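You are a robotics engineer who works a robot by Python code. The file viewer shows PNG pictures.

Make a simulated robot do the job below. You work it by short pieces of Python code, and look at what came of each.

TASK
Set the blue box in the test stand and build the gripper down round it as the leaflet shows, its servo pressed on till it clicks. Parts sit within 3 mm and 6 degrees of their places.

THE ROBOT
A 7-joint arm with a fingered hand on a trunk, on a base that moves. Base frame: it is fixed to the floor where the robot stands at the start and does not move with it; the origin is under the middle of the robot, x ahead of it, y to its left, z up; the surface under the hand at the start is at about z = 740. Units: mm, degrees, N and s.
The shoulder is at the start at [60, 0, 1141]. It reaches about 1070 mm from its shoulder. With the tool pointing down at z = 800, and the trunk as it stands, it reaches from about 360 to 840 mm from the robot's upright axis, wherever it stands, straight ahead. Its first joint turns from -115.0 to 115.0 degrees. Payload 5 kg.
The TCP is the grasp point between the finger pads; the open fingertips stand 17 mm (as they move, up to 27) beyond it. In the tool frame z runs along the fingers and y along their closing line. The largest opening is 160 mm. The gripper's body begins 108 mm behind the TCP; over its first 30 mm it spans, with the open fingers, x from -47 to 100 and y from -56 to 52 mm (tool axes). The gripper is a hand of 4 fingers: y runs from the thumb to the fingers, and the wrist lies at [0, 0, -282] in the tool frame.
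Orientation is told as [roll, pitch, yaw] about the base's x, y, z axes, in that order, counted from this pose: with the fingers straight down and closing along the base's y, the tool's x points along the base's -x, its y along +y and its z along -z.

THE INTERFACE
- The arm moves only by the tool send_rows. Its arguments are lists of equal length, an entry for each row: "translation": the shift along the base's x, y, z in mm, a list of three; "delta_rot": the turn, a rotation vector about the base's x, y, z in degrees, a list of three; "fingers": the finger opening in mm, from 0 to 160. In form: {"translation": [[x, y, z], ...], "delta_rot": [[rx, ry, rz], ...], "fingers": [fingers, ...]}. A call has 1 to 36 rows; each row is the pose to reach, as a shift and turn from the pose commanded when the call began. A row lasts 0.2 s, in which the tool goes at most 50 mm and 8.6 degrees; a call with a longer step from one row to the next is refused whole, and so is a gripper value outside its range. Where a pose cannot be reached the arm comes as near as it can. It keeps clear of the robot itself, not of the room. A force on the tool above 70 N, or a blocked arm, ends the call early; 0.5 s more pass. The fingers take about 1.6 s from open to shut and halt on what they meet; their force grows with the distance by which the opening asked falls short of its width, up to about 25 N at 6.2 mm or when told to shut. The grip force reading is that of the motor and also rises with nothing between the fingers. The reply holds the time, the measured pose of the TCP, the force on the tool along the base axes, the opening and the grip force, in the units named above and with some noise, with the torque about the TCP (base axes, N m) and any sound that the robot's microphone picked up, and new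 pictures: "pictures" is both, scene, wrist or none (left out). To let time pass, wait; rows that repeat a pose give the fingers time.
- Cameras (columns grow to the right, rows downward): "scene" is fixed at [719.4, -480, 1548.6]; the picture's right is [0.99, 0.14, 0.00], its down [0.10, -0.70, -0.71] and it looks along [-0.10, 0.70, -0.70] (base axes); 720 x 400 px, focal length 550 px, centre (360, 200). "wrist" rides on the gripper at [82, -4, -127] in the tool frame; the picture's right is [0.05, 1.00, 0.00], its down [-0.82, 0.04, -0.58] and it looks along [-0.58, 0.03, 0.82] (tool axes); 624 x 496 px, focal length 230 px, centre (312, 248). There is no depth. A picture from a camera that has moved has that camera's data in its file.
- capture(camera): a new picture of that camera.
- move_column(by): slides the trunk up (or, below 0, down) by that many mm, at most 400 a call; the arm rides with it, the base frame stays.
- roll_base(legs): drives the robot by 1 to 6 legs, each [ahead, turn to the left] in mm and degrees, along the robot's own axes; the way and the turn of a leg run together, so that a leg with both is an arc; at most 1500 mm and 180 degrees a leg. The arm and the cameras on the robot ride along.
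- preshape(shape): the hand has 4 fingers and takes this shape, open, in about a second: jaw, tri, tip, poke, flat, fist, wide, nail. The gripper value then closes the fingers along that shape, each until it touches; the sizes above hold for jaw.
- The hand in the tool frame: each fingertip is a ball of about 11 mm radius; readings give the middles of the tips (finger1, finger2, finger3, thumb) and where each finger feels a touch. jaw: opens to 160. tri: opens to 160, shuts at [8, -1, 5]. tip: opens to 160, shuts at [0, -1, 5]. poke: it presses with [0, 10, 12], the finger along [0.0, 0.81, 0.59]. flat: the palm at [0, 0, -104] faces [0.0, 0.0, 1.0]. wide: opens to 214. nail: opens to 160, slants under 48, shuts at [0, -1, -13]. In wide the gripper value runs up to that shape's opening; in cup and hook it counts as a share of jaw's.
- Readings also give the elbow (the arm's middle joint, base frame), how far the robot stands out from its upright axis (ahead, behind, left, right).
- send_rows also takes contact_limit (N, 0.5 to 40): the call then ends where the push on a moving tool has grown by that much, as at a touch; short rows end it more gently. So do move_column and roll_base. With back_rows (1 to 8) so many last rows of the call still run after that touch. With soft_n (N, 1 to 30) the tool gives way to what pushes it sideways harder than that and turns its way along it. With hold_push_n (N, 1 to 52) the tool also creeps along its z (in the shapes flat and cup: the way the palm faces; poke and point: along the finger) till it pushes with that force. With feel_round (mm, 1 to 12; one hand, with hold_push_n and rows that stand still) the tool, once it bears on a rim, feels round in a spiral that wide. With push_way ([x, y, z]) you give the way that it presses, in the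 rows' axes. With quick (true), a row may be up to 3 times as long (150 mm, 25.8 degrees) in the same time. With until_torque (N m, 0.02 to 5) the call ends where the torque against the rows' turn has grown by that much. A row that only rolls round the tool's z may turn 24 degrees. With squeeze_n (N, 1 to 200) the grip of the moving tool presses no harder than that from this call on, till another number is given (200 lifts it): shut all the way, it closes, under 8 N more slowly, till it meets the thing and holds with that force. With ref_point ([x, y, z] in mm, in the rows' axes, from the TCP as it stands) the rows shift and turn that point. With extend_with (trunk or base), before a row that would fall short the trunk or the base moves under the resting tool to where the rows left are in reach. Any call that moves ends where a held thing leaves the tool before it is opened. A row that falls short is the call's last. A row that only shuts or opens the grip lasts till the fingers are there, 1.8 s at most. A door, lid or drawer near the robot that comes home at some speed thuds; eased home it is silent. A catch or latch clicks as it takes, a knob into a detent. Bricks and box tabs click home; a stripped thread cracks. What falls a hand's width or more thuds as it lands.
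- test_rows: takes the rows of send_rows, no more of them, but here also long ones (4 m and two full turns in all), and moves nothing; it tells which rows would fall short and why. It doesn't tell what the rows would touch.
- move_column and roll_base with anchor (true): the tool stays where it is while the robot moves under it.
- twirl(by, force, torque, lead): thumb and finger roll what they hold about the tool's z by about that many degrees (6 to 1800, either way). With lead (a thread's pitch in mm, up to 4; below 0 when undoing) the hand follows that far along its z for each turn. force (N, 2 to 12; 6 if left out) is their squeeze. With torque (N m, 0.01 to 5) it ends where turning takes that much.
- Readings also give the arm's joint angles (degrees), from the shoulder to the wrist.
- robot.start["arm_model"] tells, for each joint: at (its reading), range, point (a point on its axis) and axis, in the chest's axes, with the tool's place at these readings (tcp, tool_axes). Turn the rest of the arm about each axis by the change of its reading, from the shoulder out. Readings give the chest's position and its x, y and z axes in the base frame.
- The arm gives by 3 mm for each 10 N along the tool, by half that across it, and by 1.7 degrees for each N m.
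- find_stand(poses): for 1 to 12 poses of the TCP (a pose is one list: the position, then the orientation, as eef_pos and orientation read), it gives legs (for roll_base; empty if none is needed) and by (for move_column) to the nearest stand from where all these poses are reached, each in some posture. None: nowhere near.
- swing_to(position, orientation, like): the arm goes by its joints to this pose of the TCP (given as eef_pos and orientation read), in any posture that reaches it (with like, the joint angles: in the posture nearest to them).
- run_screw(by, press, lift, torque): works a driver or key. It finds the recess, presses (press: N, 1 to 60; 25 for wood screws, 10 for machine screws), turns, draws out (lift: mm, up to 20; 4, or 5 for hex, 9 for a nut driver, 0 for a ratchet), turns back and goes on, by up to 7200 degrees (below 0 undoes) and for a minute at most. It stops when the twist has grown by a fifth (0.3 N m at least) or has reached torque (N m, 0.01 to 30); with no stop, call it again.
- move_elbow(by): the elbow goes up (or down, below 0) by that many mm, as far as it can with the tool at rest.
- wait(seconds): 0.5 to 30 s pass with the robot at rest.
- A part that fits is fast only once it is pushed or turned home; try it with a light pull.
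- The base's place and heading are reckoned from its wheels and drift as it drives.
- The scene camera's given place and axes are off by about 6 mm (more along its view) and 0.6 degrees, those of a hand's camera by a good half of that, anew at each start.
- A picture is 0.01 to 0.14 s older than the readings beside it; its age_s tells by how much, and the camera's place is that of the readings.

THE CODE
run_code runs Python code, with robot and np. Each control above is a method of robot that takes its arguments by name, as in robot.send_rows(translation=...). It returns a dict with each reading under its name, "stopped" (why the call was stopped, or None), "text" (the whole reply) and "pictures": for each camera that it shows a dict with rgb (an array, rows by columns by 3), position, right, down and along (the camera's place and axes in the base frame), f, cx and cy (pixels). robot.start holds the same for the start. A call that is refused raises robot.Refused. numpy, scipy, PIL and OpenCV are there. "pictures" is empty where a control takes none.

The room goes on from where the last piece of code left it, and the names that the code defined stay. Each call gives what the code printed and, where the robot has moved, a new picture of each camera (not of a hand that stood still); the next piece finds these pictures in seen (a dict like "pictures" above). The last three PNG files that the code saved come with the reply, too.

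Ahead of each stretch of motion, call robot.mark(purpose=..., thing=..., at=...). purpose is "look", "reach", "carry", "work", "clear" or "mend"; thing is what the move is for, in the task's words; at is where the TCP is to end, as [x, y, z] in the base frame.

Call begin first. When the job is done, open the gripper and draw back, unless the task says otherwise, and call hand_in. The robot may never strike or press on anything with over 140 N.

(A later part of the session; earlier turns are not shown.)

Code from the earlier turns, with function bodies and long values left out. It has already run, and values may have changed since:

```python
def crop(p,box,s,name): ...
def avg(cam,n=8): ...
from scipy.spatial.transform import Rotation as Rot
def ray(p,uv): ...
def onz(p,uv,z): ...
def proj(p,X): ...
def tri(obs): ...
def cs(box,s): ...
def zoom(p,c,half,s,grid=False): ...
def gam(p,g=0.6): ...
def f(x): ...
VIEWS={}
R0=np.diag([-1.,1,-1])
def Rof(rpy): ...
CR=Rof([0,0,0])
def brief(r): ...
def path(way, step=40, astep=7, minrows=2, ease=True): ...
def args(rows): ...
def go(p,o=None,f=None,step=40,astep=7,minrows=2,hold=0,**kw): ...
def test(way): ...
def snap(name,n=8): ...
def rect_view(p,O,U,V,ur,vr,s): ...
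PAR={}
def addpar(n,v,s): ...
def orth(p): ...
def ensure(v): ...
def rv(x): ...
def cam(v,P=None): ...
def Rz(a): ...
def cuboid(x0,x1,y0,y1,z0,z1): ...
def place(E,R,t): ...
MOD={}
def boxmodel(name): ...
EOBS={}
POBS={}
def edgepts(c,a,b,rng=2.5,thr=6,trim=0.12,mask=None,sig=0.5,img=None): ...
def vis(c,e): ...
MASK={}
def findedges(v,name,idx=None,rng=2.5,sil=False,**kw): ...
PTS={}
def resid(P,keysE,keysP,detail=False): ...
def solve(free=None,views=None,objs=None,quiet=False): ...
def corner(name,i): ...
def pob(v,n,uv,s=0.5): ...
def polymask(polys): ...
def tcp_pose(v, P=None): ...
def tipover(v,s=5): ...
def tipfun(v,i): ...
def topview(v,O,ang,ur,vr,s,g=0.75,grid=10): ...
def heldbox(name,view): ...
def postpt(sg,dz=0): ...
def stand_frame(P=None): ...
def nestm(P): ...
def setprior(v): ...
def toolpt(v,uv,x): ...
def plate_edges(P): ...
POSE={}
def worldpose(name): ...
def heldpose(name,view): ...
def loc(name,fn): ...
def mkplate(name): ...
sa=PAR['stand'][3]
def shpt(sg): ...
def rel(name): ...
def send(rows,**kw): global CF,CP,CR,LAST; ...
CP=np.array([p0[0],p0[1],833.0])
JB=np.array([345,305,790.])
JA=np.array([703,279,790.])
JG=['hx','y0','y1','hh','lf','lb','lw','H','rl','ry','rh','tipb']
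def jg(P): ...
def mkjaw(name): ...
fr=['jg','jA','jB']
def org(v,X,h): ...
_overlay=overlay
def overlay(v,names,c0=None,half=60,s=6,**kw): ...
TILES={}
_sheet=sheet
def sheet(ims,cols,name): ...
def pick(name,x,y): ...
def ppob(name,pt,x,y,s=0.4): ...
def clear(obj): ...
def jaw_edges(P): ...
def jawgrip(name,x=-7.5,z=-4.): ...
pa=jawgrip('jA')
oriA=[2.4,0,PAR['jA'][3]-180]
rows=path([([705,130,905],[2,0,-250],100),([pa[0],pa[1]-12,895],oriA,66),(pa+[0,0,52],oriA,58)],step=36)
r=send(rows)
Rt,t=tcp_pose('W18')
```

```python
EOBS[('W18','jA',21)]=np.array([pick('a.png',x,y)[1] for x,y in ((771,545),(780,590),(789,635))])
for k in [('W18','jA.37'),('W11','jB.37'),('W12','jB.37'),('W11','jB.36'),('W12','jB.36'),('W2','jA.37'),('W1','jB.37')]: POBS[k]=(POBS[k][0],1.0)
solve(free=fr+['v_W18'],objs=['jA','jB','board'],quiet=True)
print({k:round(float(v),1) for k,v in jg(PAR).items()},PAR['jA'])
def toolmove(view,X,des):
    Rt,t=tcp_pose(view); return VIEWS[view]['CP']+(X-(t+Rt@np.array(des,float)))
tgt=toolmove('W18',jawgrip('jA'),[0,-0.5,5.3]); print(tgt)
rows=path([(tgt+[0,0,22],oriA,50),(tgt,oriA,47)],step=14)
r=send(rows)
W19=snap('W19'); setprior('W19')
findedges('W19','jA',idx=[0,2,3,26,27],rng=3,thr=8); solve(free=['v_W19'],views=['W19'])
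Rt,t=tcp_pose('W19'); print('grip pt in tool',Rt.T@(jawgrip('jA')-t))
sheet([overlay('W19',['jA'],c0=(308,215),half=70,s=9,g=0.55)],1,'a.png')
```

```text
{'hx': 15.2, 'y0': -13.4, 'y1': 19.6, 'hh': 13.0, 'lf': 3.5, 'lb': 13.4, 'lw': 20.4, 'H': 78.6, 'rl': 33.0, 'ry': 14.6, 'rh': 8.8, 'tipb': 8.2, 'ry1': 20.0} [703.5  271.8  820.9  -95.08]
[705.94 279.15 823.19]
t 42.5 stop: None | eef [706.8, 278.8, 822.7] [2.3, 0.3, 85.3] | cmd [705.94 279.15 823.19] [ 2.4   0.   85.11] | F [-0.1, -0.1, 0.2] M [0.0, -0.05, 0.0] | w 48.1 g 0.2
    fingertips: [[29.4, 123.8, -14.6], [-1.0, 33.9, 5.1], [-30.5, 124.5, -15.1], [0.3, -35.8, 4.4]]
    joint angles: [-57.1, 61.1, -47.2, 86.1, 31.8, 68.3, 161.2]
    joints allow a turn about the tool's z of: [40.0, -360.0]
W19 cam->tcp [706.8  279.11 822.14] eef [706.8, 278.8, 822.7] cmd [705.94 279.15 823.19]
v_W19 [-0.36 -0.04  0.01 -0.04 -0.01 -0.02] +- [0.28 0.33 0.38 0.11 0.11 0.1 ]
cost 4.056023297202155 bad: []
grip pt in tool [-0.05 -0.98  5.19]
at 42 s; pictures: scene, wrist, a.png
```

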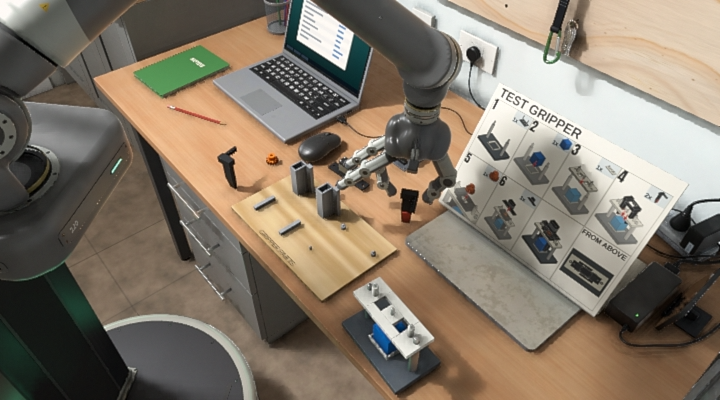

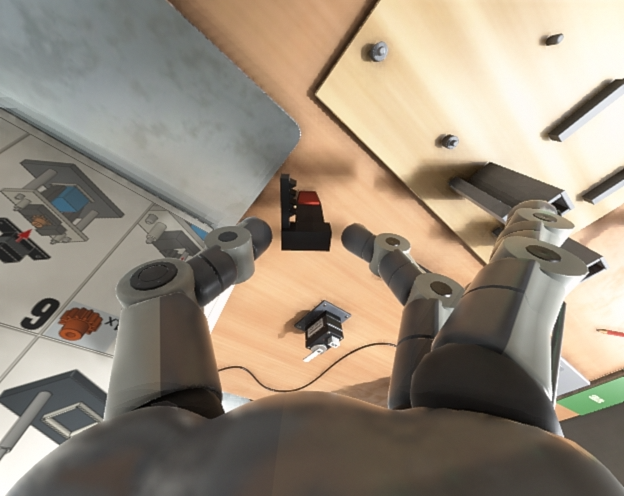

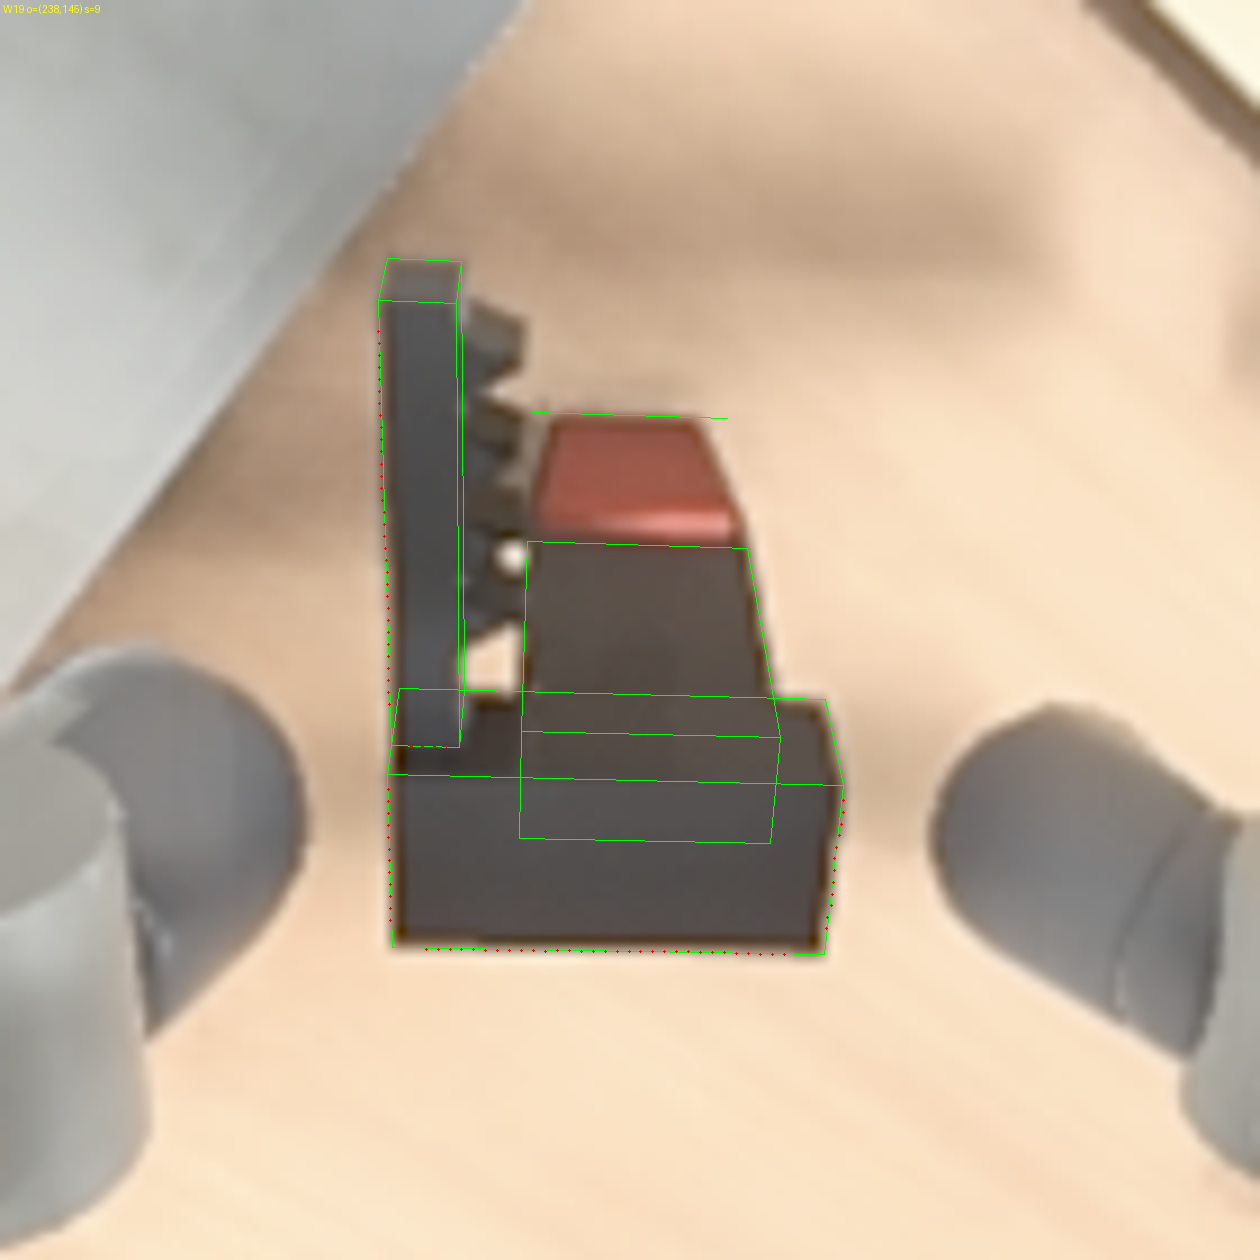

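```python
r=send([(CP.copy(),CR,0.)],squeeze_n=12)
W20=snap('W20'); setprior('W20')
sheet([overlay('W20',['jA'],c0=(308,215),half=70,s=9,g=0.55)],1,'a.png')
```

```text
t 44.0 stop: None | eef [706.8, 278.8, 822.8] [2.3, 0.3, 85.3] | cmd [705.94 279.15 823.19] [ 2.4   0.   85.11] | F [-0.1, 0.2, 0.0] M [0.05, 0.01, 0.02] | w 31.8 g 11.7
    mean force: [0.1, -0.09, 0.08]
    fingertips: [[29.0, 113.3, -4.7], [0.1, 22.7, 6.3], [-30.5, 112.5, -4.8], [-0.3, -28.1, 2.7]]
    touch: [-, [-0.3, 16.0, 5.4], -, [0.3, -18.5, 4.0]]
    joint angles: [-57.1, 61.1, -47.2, 86.2, 31.8, 68.3, 161.2]
    joints allow a turn about the tool's z of: [40.0, -360.0]
W20 cam->tcp [706.7  279.11 822.24] eef [706.8, 278.8, 822.8] cmd [705.94 279.15 823.19]
at 44 s; pictures: scene, wrist, a.png
```

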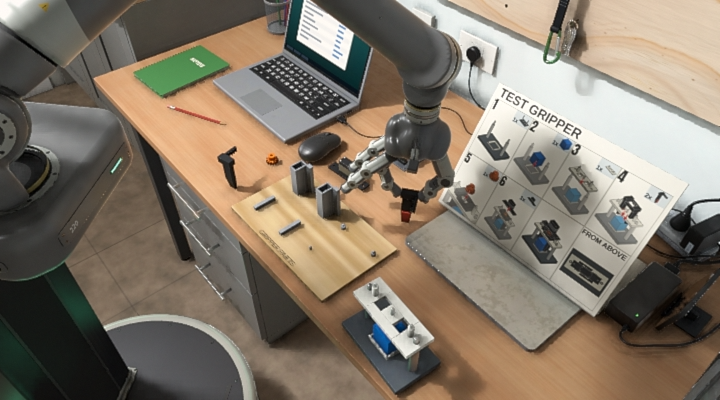

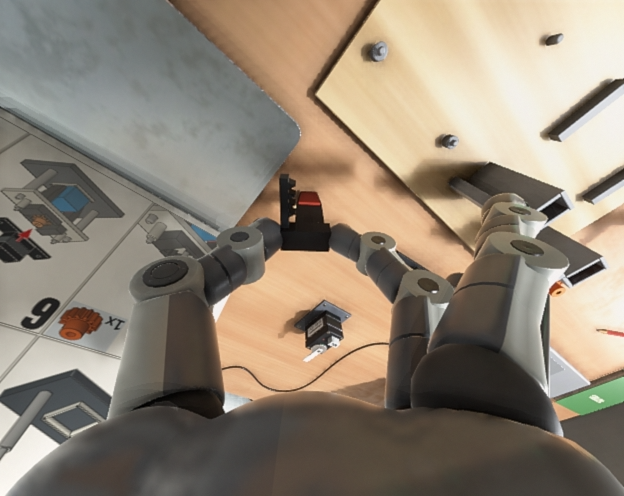

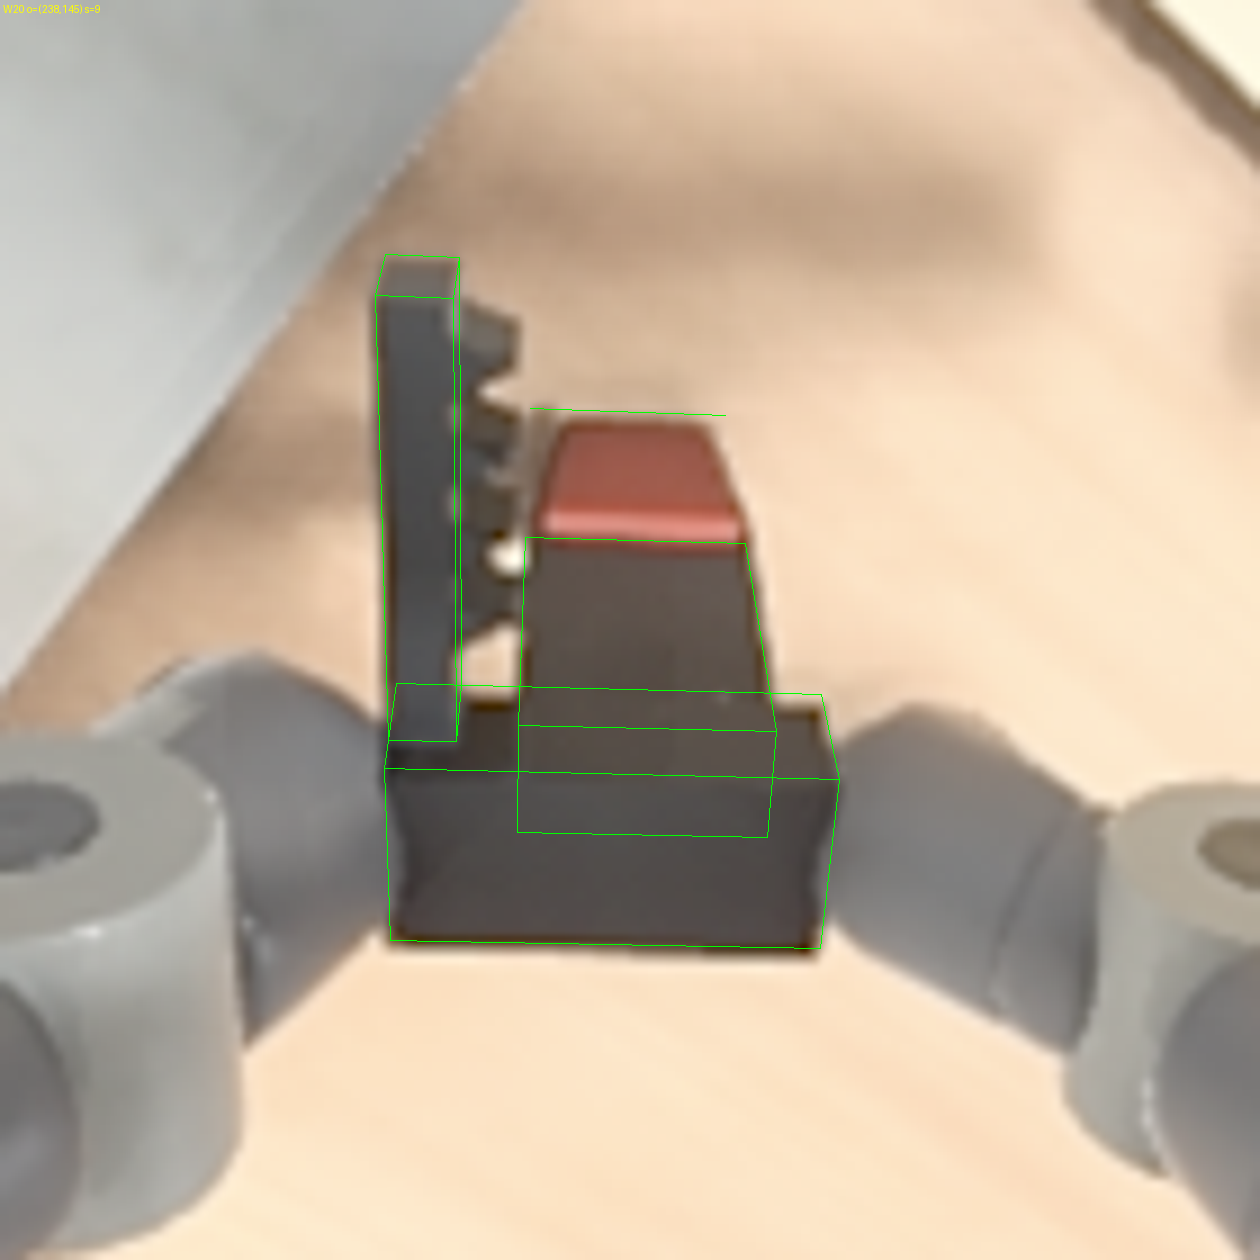

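```python
Rs,ts=stand_frame()
addpar('plate1',[ts[0],ts[1],829,sa],[3,3,3,2]); worldpose('plate1'); mkplate('plate1')
addpar('box1',[ts[0],ts[1],ts[2]+40,sa,39.5,40,40],[3,3,2,3,.5,.5,.5]); boxmodel('box1')
for k in [k for k in EOBS if k[1]=='hp15']: del EOBS[k]
POBS.pop(('W15','hp15.hm'))
for k in [k for k in EOBS if k[1]=='plate0' and k[2]<4]: EOBS[k]=EOBS[k][::6]
sheet([overlay('W17',['stand'],c0=(310,185),half=100,s=7)],1,'a.png')
ppob('a.png','posts.2',695,394,0.3)
for n,uv in [(2,(452,258)),(1,(933,281)),(0,(826,1250)),(3,(497,1246))]: ppob('a.png',f'plate1.{n}',*uv,0.5)
PAR['v_W17'][:2]+=[1,-0.5]
sol=lambda **k: solve(free=['plate1','box1','pg','v_W17','v_W10','stand','posts','v_S'],**k)
sol(quiet=True)
for it in range(2):
    MASK['W17']=polymask([[(274,122),(346,122),(346,270),(274,270)]]); findedges('W17','stand',idx=[0,2],rng=2,thr=4)
    MASK['W17']=polymask([[(300,155),(316,155),(316,172),(300,172)]]); findedges('W17','plate1',idx=[0,2]+[12,13,14,15,16,17,18,19],rng=1.5,thr=6)
    findedges('S_W18','plate1',idx=[0,1,2,3],rng=2,thr=10)
    MASK['W10']=None; findedges('W10','box1',sil=True,rng=2); findedges('S_W10','box1',idx=[1,2,3,0],rng=2,thr=4)
    sol(quiet=it==0)
Rs,ts=stand_frame(); print(rel('plate1')); print('box',Rs.T@(PAR['box1'][:3]-ts),PAR['box1'][3]-PAR['stand'][3])
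sheet([overlay('W17',['plate1'],c0=(310,185),half=90,s=4),overlay('S_W18',['plate1'],half=60,s=6),overlay('W10',['box1'],half=45,s=8),overlay('S_W10',['box1'],half=30,s=12)],2,'a.png')
```

```text
Traceback (most recent call last):
  File "code38", line 12, in <lambda>
    sol=lambda **k: solve(free=['plate1','box1','pg','v_W17','v_W10','stand','posts','v_S'],**k)
                    ~~~~~^^^^^^^^^^^^^^^^^^^^^^^^^^^^^^^^^^^^^^^^^^^^^^^^^^^^^^^^^^^^^^^^^^^^^^^
  File "code12", line 106, in solve
    r0=f(x); J=np.stack([(f(x+np.eye(len(x))[i]*1e-4)-r0)/1e-4 for i in range(len(x))],1); Hh=J.T@J
  File "code12", line 103, in <lambda>
    f=lambda x: np.concatenate(resid(un(x),kE,kP)+[(x-m)/s])
                               ~~~~~^^^^^^^^^^^^^
  File "code12", line 91, in resid
    uv,s=POBS[k]; d=proj(cams[v],PTS[name](P))-uv
                                 ~~~^^^^^^
KeyError: 'plate1.2'
at 44 s; pictures: a.png
```

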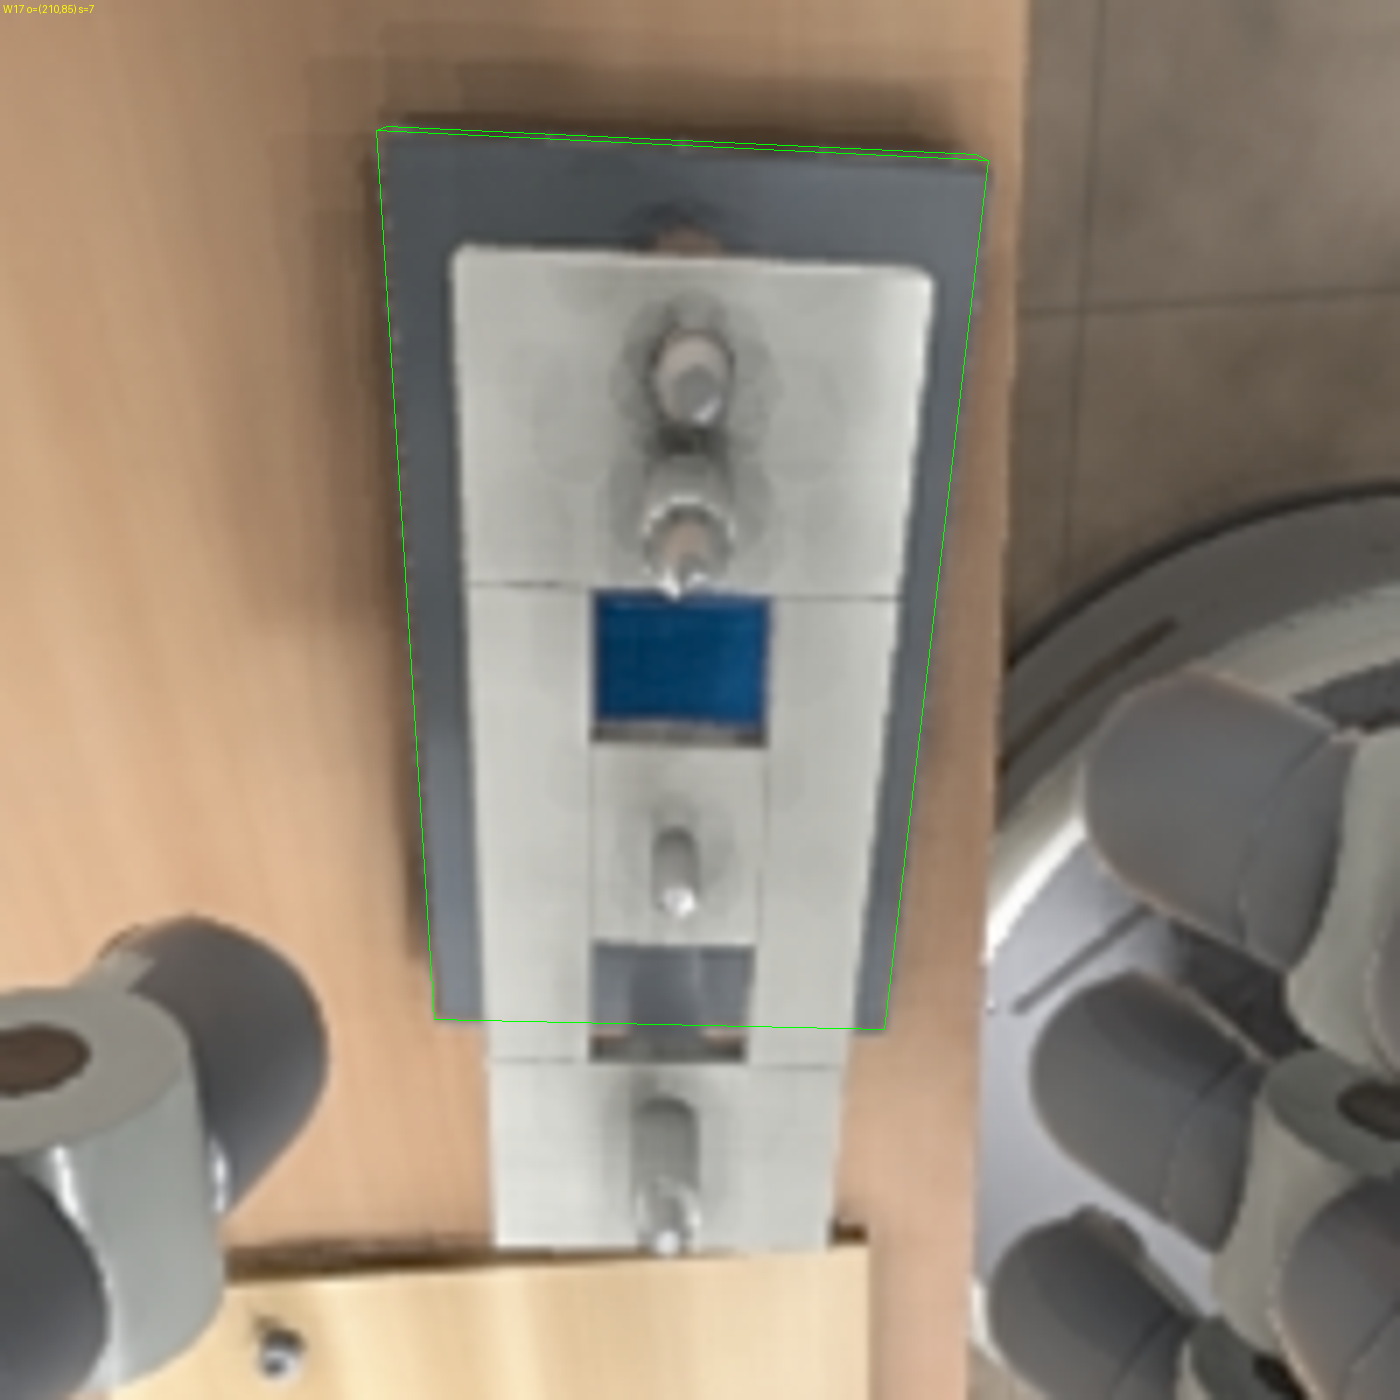

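```python
for i in range(8): PTS[f'plate1.{i}']=corner('plate1',i)
sol(quiet=True)
for it in range(2):
    MASK['W17']=polymask([[(274,122),(346,122),(346,270),(274,270)]]); findedges('W17','stand',idx=[0,2],rng=2,thr=4)
    MASK['W17']=polymask([[(300,155),(316,155),(316,172),(300,172)]]); findedges('W17','plate1',idx=[0,2]+[12,13,14,15,16,17,18,19],rng=1.5,thr=6)
    findedges('S_W18','plate1',idx=[0,1,2,3],rng=2,thr=10)
    MASK['W10']=None; findedges('W10','box1',sil=True,rng=2); findedges('S_W10','box1',idx=[1,2,3,0],rng=2,thr=4)
    sol(quiet=it==0)
Rs,ts=stand_frame(); print(rel('plate1')); print('box',Rs.T@(PAR['box1'][:3]-ts),PAR['box1'][3]-PAR['stand'][3])
sheet([overlay('W17',['plate1'],c0=(310,185),half=90,s=4),overlay('S_W18',['plate1'],half=60,s=6),overlay('W10',['box1'],half=45,s=8),overlay('S_W10',['box1'],half=30,s=12)],2,'a.png')
```

```text
plate1 [701.14  -0.65 828.83 -47.29] +- [0.22 0.26 0.5  0.14]
box1 [701.23  -1.12 792.33 -47.14  40.69  41.2   40.34] +- [0.16 0.17 0.38 0.41 0.21 0.18 0.47]
pg [137.2   52.55   8.    23.95  19.17  21.96  58.68] +- [0.11 0.09 2.   0.04 0.07 0.06 0.11]
v_W17 [-0.25 -0.66 -0.35  0.01 -0.08  0.02] +- [0.36 0.38 0.44 0.09 0.09 0.1 ]
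v_W10 [-1.62  0.19 -0.41 -0.05 -0.1  -0.04] +- [0.34 0.34 0.44 0.08 0.08 0.1 ]
stand [701.1   -1.03 751.38 -47.27 149.26  89.61  11.57] +- [0.05 0.05 0.11 0.04 0.12 0.1  0.56]
posts [58.21 87.94 -0.58 -0.07] +- [0.12 0.33 0.15 0.07]
v_S [-3.46  5.8  -6.9   0.04 -0.25 -0.15] +- [1.16 1.31 1.33 0.1  0.07 0.04]
cost 755.518594072737 bad: [(('W3', 'stand', 7), np.float64(-0.46)), (('S_W3', 'plate0', 13), np.float64(-0.55)), (('W1', 'plate0', 18), np.float64(-0.67)), (('W12', 'plate0', 2), np.float64(-0.48)), (('W13', 'plate0', 17), np.float64(-0.47)), (('S_W18', 'plate1', 0), np.float64(1.51)), (('W10', 'box1', 8), np.float64(0.68)), (('W4', 'tip.W43'), array([-0.57,  3.4 ])), (('W3', 'tip.W33'), array([-1.31,  3.2 ])), (('W3', 'posts.1'), array([0.54, 0.95])), (('W1', 'plate0.0'), array([ 0.09, -1.13])), (('W2', 'plate0.1'), array([-0.86, -0.1 ])), (('W2', 'plate0.2'), array([1.16, 0.93])), (('S', 'plate0.hp'), array([0.3 , 0.89])), (('W8', 'posts.s1'), array([-1.03,  0.52])), (('W7', 'posts.s2'), array([-0.05, -0.87])), (('S_W3', 'jB.3'), array([-0.44, -0.98])), (('S_W3', 'jB.1'), array([ 0.97, -0.69])), (('S_W3', 'jB.2'), array([ 0.48, -1.12])), (('W11', 'jB.1'), array([-0.97,  0.33])), (('W11', 'jB.37'), array([-1.05,  0.09])), (('W12', 'jB.37'), array([-0.94,  0.68])), (('W1', 'jB.37'), array([0.03, 2.43])), (('S', 'jA.1'), array([-0.93, -0.2 ])), (('W2', 'jA.0'), array([ 1.24, -1.27])), (('W2', 'jA.3'), array([-0.19,  0.85])), (('W2', 'jA.2'), array([-0.73,  1.08])), (('W2', 'jA.37'), array([-0.33, -1.11])), (('W18', 'jA.37'), array([ 2.49, -0.01]))]
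(array([ 0.34,  0.35, 77.45]), array([ 0.  ,  0.  , -0.02]))
box [ 0.74  0.1  40.95] 0.12857703707360457
at 44 s; pictures: a.png
```

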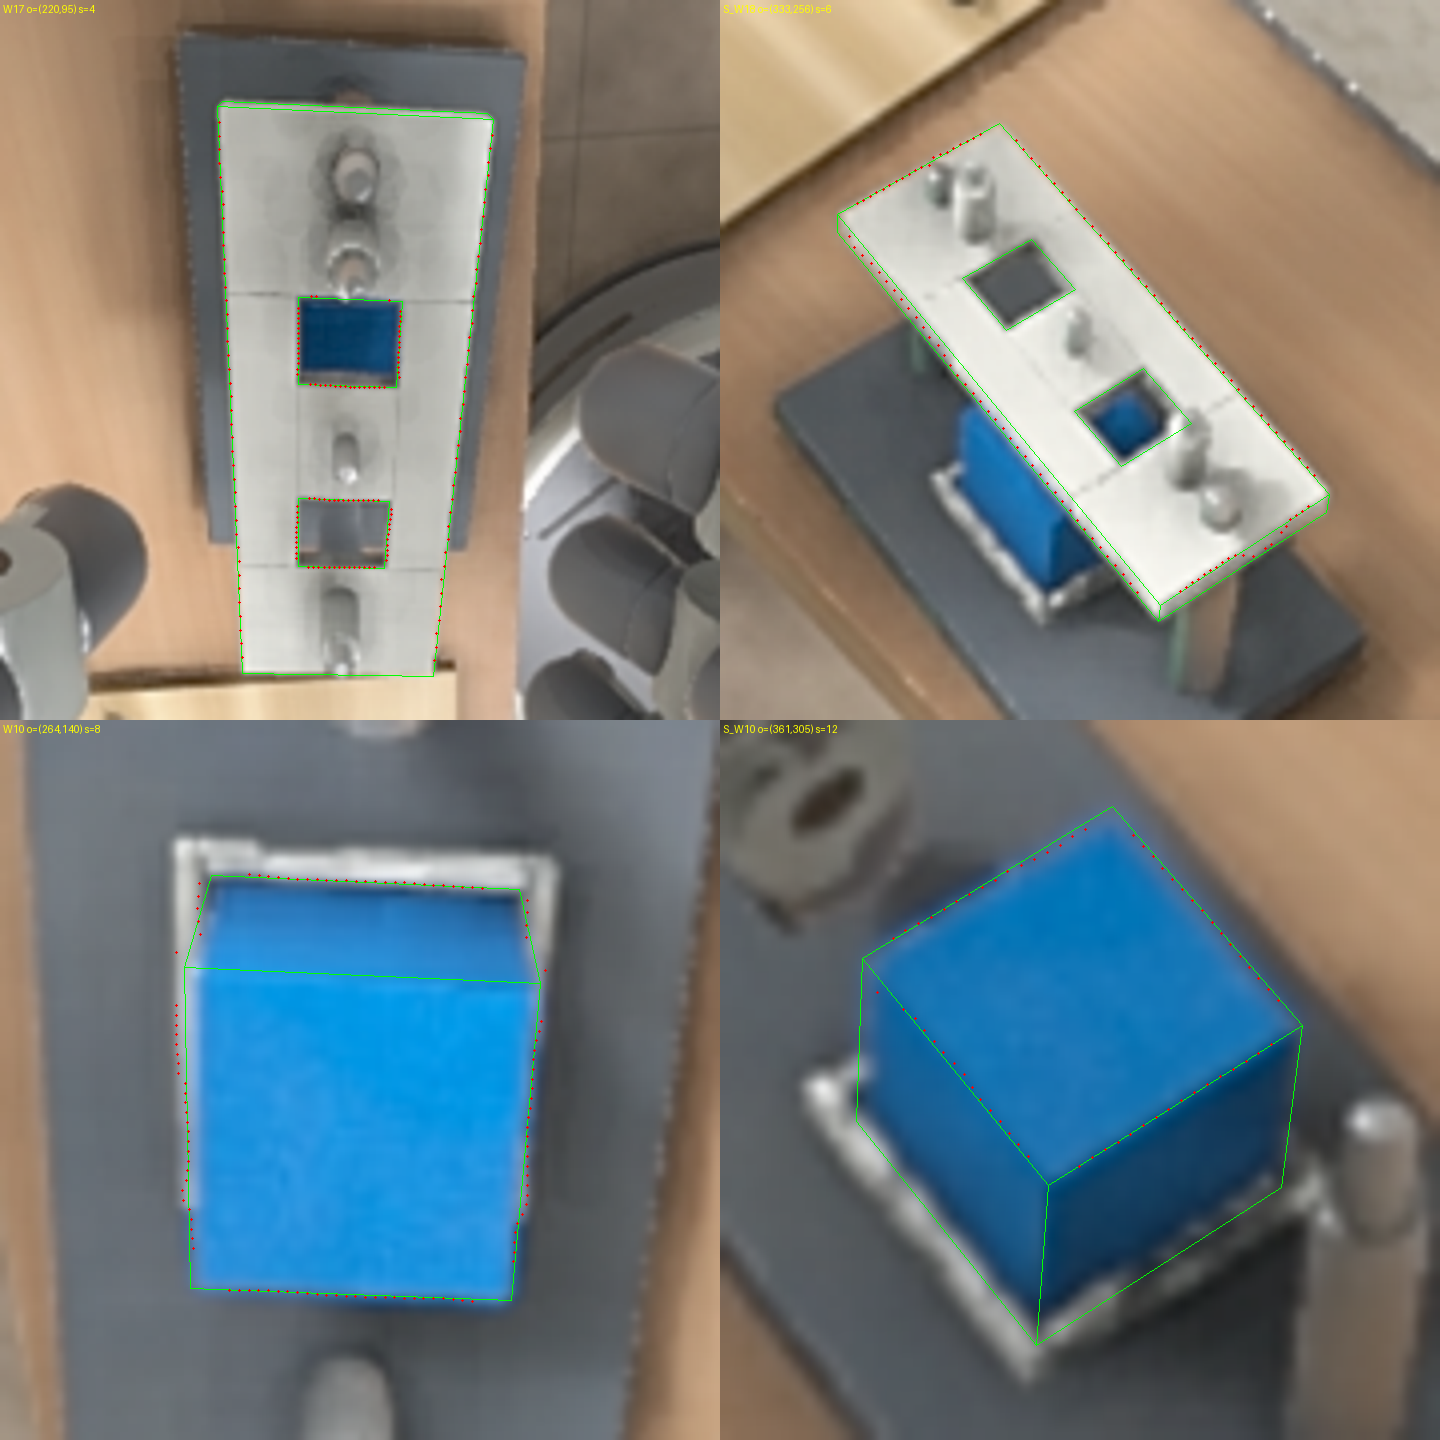

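```python
for k in [('S_W18','plate1',0),('W10','box1',8)]: EOBS.pop(k,None)
# held jaw: pose in tool frame from the last picture before closing
def inhand(view,R,t):
    Rt,tt=tcp_pose(view); return np.r_[Rt.T@(t-tt),np.degrees(Rot.from_matrix((Rt@R0).T@R).as_rotvec())]
def heldpose2(name,view,Rbase):
    def f(P):
        Rt,t=tcp_pose(view,P); return Rt@R0@rv(P[name][3:6])@Rbase, t+Rt@P[name][:3]
    POSE[name]=f
R,t=POSE['jA'](PAR); h0=inhand('W19',R@Rz(180),t); print(h0)
def tcp_for(Rw,tw,h,Rbase):
    Ro=Rw@Rbase.T@rv(h[3:6]).T; return tw-Ro@R0@h[:3], Rot.from_matrix(Ro)
Rp1,tp1=POSE['plate1'](PAR)
JU=19.2
pT,oT=tcp_for(Rp1,tp1+Rp1@np.array([-JU,0,13]),h0,Rz(180)); print(pT,oT.as_euler('xyz',degrees=True))
robot.mark(purpose="carry",thing="first jaw",at=pT.tolist())
p0=CP.copy()
rows=path([(p0+[0,0,10],oriA,0)],step=5,ease=False)
CPs=CP; CP=rows[-1][0]; rows+=path([(p0+[0,-5,60],oriA,0),([700,200,945],[2.4,0,-262],0),([pT[0]+8,pT[1]+35,955],oT,0),(pT+[0,0,100],oT,0),(pT+[0,0,76],oT,0)],step=32); CP=CPs
r=send(rows)
W21=snap('W21'); setprior('W21')
addpar('hj21',h0,[1,1,1,3,3,2]); heldpose2('hj21','W21',Rz(180)); mkjaw('hj21')
sheet([overlay('W21',['hj21','plate1'],c0=(308,200),half=80,s=9,g=0.6)],1,'a.png')
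```

```text
[ 7.46  2.31  1.37 -2.37 -0.32 -0.24]
[684.76  20.53 843.06] [  2.37   0.32 132.96]
t 47.7 stop: None | eef [684.7, 20.8, 918.1] [2.4, 0.7, 132.8] | cmd [684.76  20.53 919.06] [  2.37   0.32 132.96] | F [1.2, -0.4, -0.2] M [0.05, -0.02, -0.04] | w 31.9 g 11.9
    fingertips: [[30.0, 94.9, 3.7], [0.2, 24.1, 5.9], [-30.1, 95.2, 3.8], [-0.3, -28.1, 2.7]]
    touch: [-, [0.0, 16.4, 4.6], -, [-0.9, -17.6, 3.7]]
    joint angles: [-36.9, 38.0, -43.2, 105.5, 14.4, 59.0, 100.7]
    joints allow a turn about the tool's z of: [140.0, -330.0]
W21 cam->tcp [686.61  20.8  918.49] eef [684.7, 20.8, 918.1] cmd [684.76  20.53 919.06]
at 48 s; pictures: scene, wrist, a.png
```

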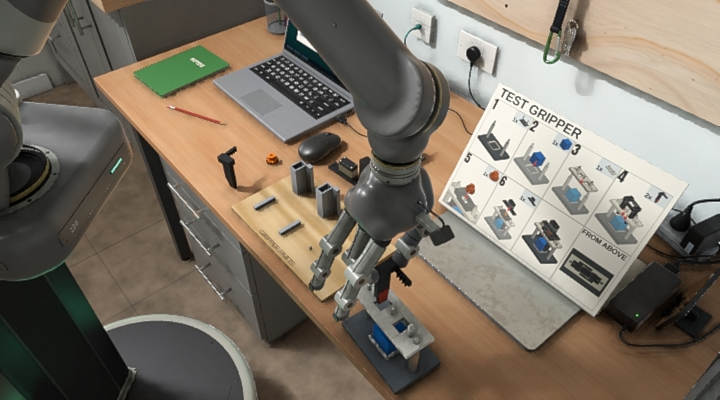

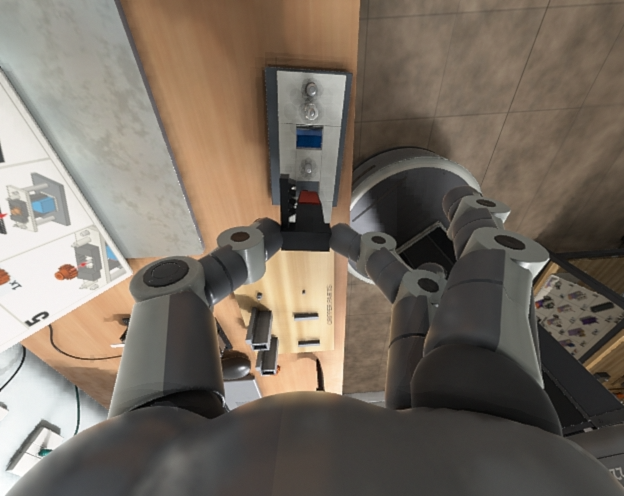

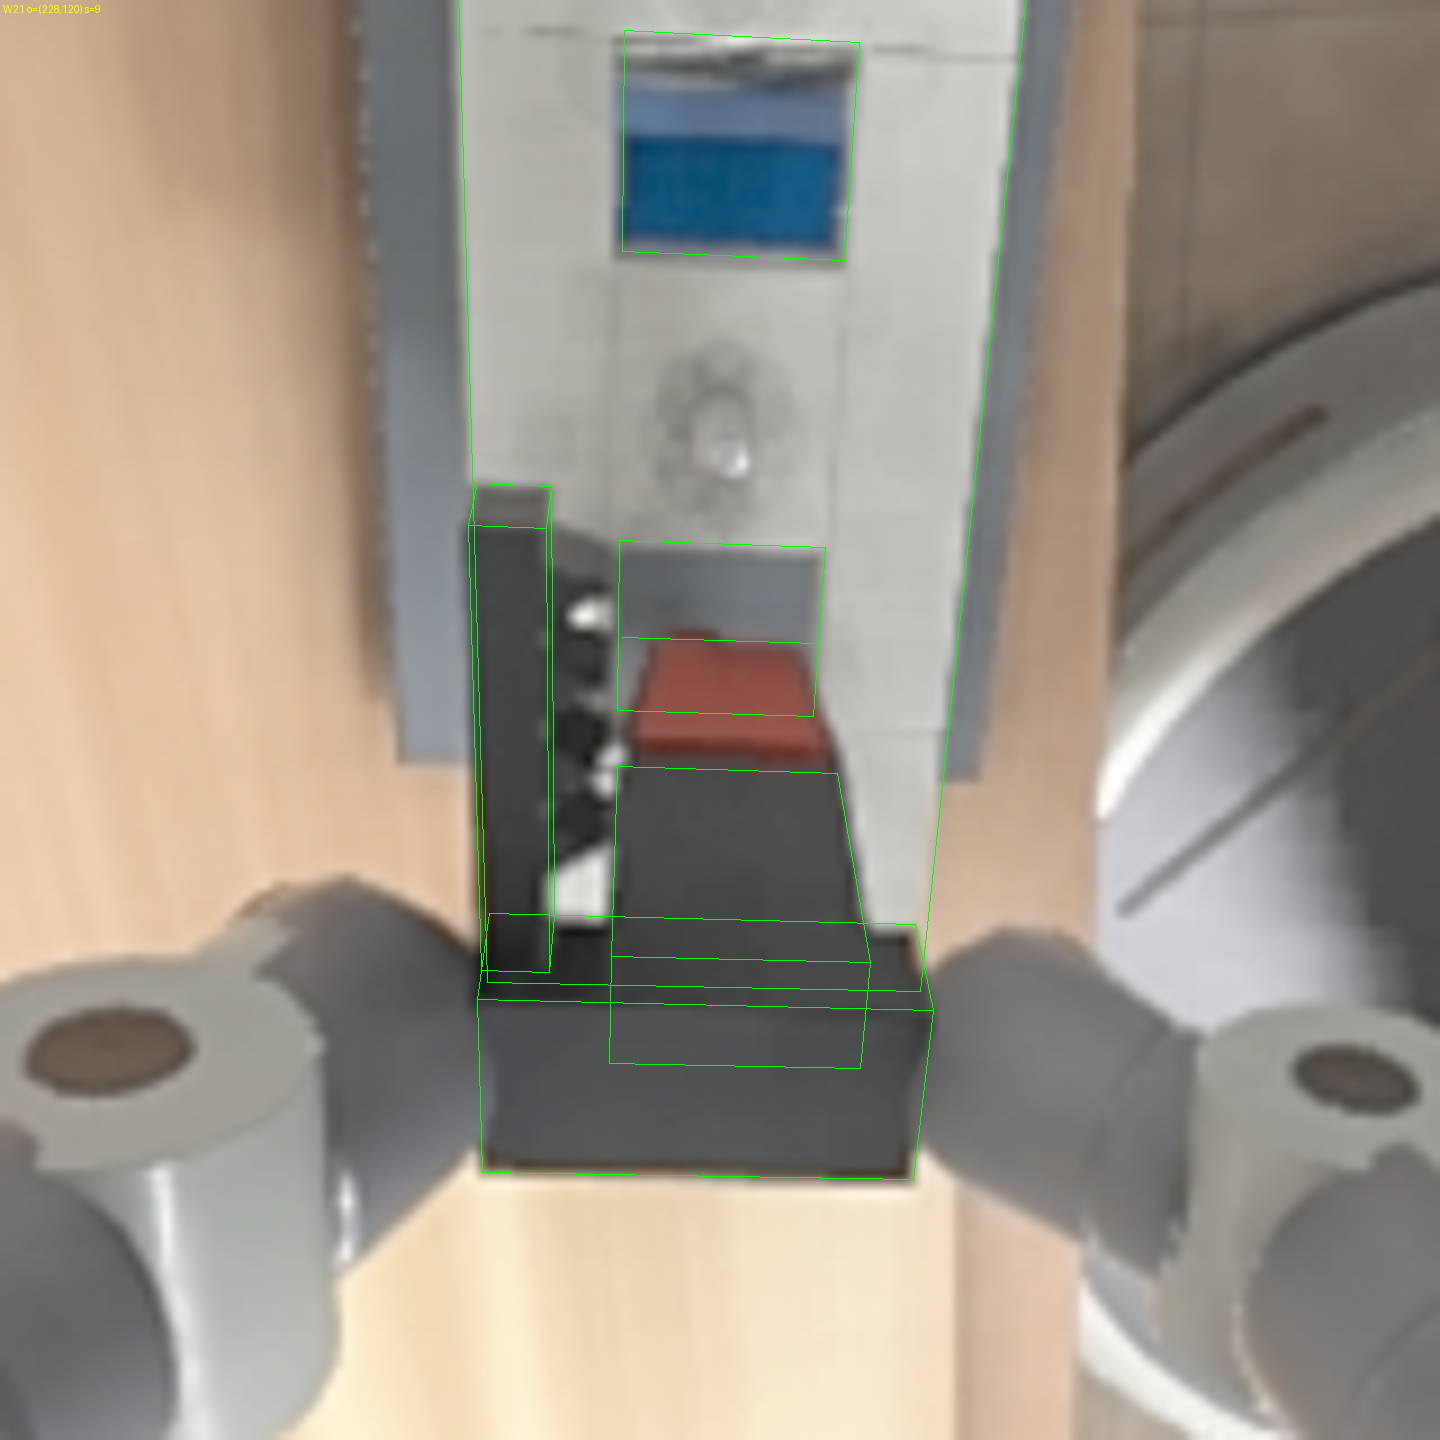

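```python
R,t=POSE['jA'](PAR); c19=cam('W19')
TIP=[R.T@(onz(c19,(238+x/9,145+y/9),t[2]-80)-t) for x,y in ((550,419),(700,421))]; print(TIP)
def addtips(name):
    for i in(0,1): PTS[f'{name}.t{i}']=loc(name,lambda P,i=i:TIP[i])
addtips('hj21')
ppob('a.png','hj21.t0',652,639,0.3); ppob('a.png','hj21.t1',797,644,0.3)
MASK['W21']=polymask([[(255,222),(284,222),(284,250),(255,250)],[(327,226),(360,226),(360,250),(327,250)]])
findedges('W21','hj21',idx=[3,21,26,29,5],rng=1.5,thr=8)
MASK['W21']=polymask([[(278,172),(332,172),(332,255),(278,255)]])
findedges('W21','plate1',idx=[0,2,16,17,18,19],rng=2,thr=6)
EOBS[('W21','plate1',13)]=edgepts(cam('W21'),*MOD['plate1'](PAR)[13][:2],rng=2)
solve(free=['v_W21','hj21'],views=['W21'])
def relp(name,ref='plate1'):
    R,t=POSE[name](PAR); Rp,tp=POSE[ref](PAR); return Rp.T@(t-tp), Rot.from_matrix(Rp.T@R).as_euler('xyz',degrees=True)
print(relp('hj21')); print('tip',Rp1.T@((PTS['hj21.t0'](PAR)+PTS['hj21.t1'](PAR))/2-tp1))
def correction(view,name,Rw,tw):
    # commanded pose that puts the held part at (Rw,tw), relative to that view's commanded pose
    R,t=POSE[name](PAR); Rt,tt=tcp_pose(view); D=Rw@R.T
    return VIEWS[view]['CP']+(tw+D@(tt-t)-tt), Rot.from_matrix(D)*VIEWS[view]['CR']
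pT,oT=correction('W21','hj21',Rp1,tp1+Rp1@np.array([-JU,0,13])); print(pT,oT.as_euler('xyz',degrees=True))
sheet([overlay('W21',['hj21','plate1'],c0=(308,200),half=80,s=9,g=0.6,extra=[PTS['hj21.t0'](PAR),PTS['hj21.t1'](PAR)])],1,'b.png')
```

```text
[array([ -3.68,   8.35, -80.  ]), array([ -3.35,  -7.42, -80.  ])]
v_W21 [-1.25 -0.64 -0.17 -0.06 -0.01  0.04] +- [0.37 0.37 0.42 0.09 0.09 0.1 ]
hj21 [ 7.66  2.15  0.47 -1.48  0.08  0.06] +- [0.19 0.13 0.33 0.2  0.18 0.28]
cost 44.15407701316933 bad: [(('W21', 'plate1', 19), np.float64(-0.66))]
(array([-18.5 ,   0.12,  89.32]), array([-0.99, -0.69,  0.21]))
tip [-21.05  -0.8    9.29]
[684.22  20.97 842.87] [  1.38  -0.37 132.75]
at 48 s; pictures: b.png
```

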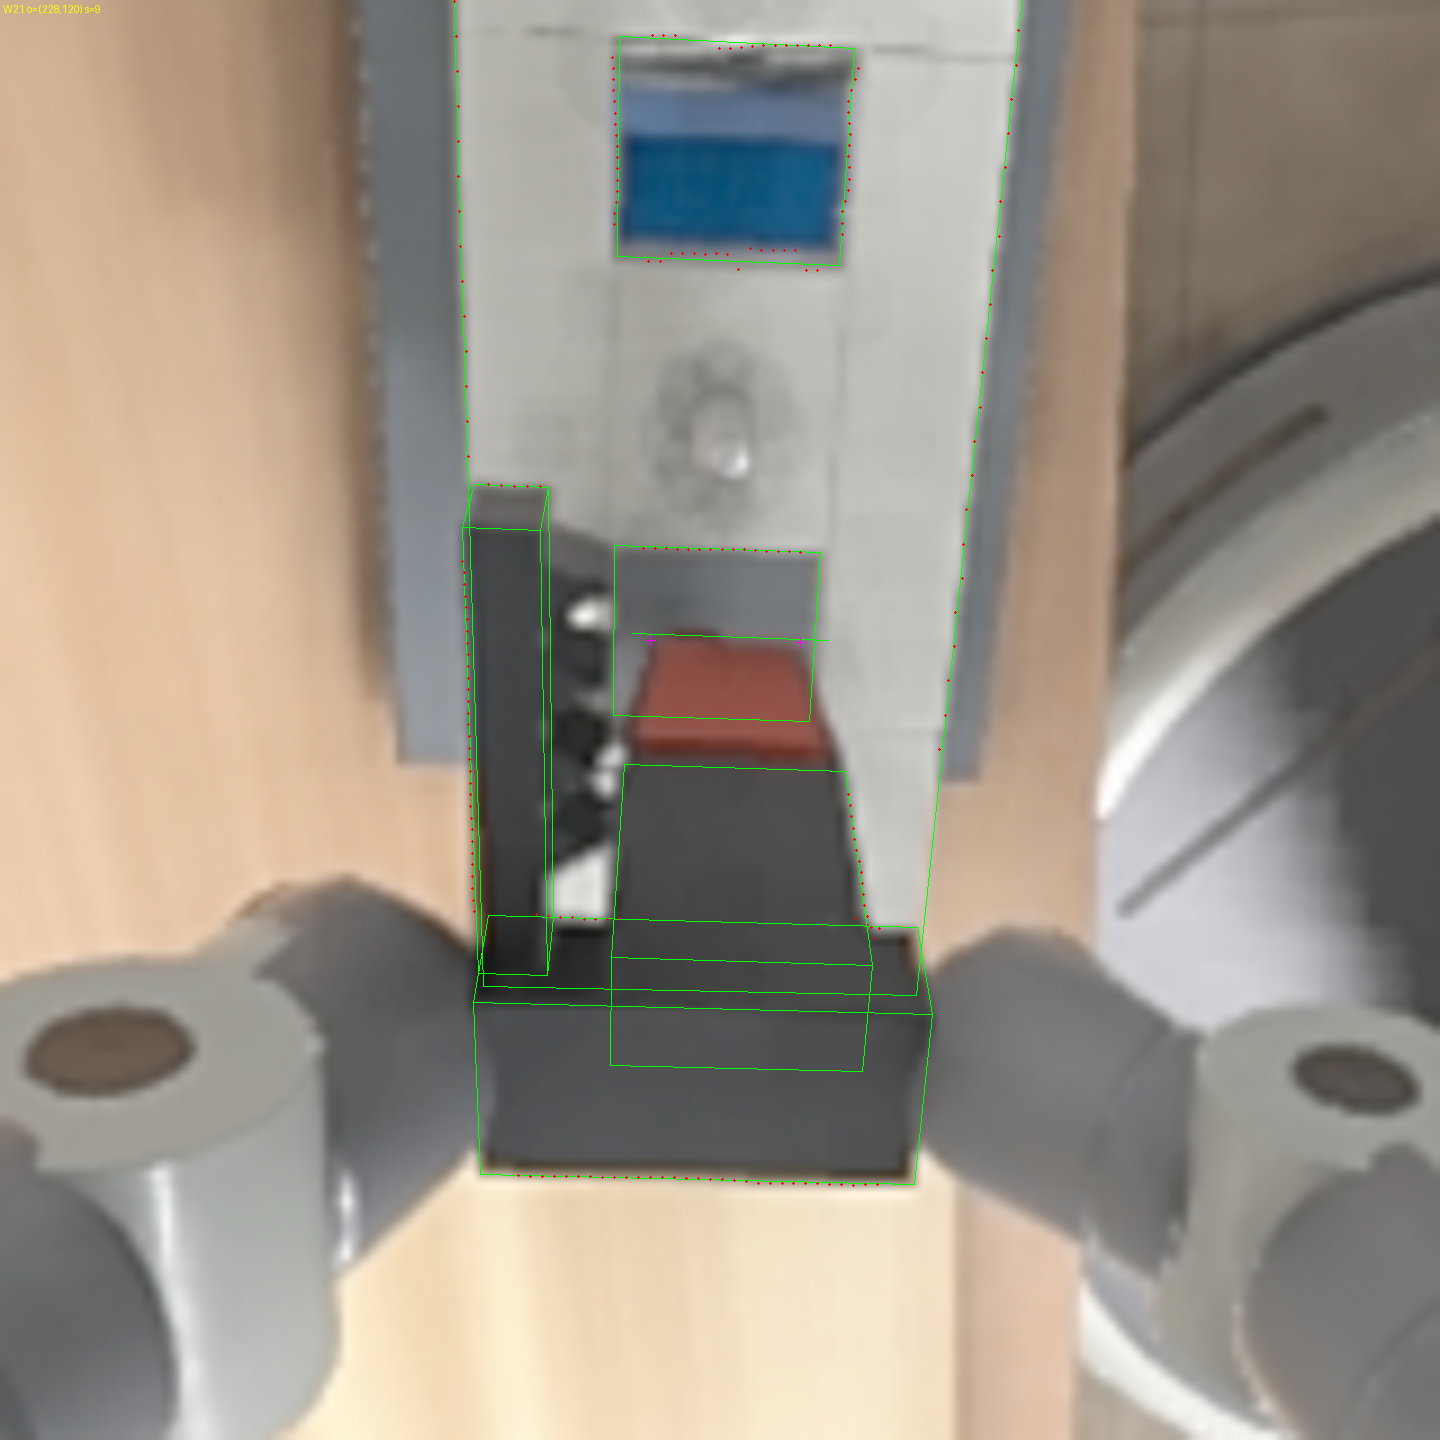

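```python
rows=[(pT+[0,0,z],oT,0) for z in [72,67]+list(np.arange(62,4,-5))+[4,2,0.5]]
r=send(rows,contact_limit=3)
W22=snap('W22'); setprior('W22')
addpar('hj22',PAR['hj21'],[1,1,1,3,3,2]); heldpose2('hj22','W22',Rz(180)); mkjaw('hj22')
sheet([overlay('W22',['hj22','plate1'],c0=(308,200),half=80,s=9,g=0.6)],1,'a.png')
sheet([overlay('S_W22',[],c0=tp1-[0,0,20],half=55,s=10,g=0.6)],1,'b.png')
```

```text
t 51.5 stop: stopped in row 16: the force on the tool changed by as much as was asked; the commanded pose now lies on the row's line, as far along as the tool got | eef [684.8, 21.0, 847.8] [1.5, -0.3, 132.7] | cmd [684.22  20.97 847.8 ] [  1.38  -0.37 132.75] | F [0.4, 0.4, 2.2] M [0.0, 0.03, -0.01] | w 31.9 g 12.1
    fingertips: [[30.0, 94.9, 3.7], [0.2, 24.1, 5.9], [-30.1, 95.2, 3.8], [-0.3, -28.1, 2.7]]
    touch: [-, [1.3, 16.0, 7.4], -, [1.0, -18.3, 4.5]]
    joint angles: [-32.2, 44.2, -37.8, 106.4, 23.5, 51.1, 97.8]
    joints allow a turn about the tool's z of: [130.0, -330.0]
    stopped in row 16: the force on the tool changed by as much as was asked; the commanded pose now lies on the row's line, as far along as the tool got
W22 cam->tcp [685.96  19.78 848.48] eef [684.8, 21.0, 847.8] cmd [684.22  20.97 847.8 ]
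at 51 s; pictures: scene, wrist, a.png, b.png
```

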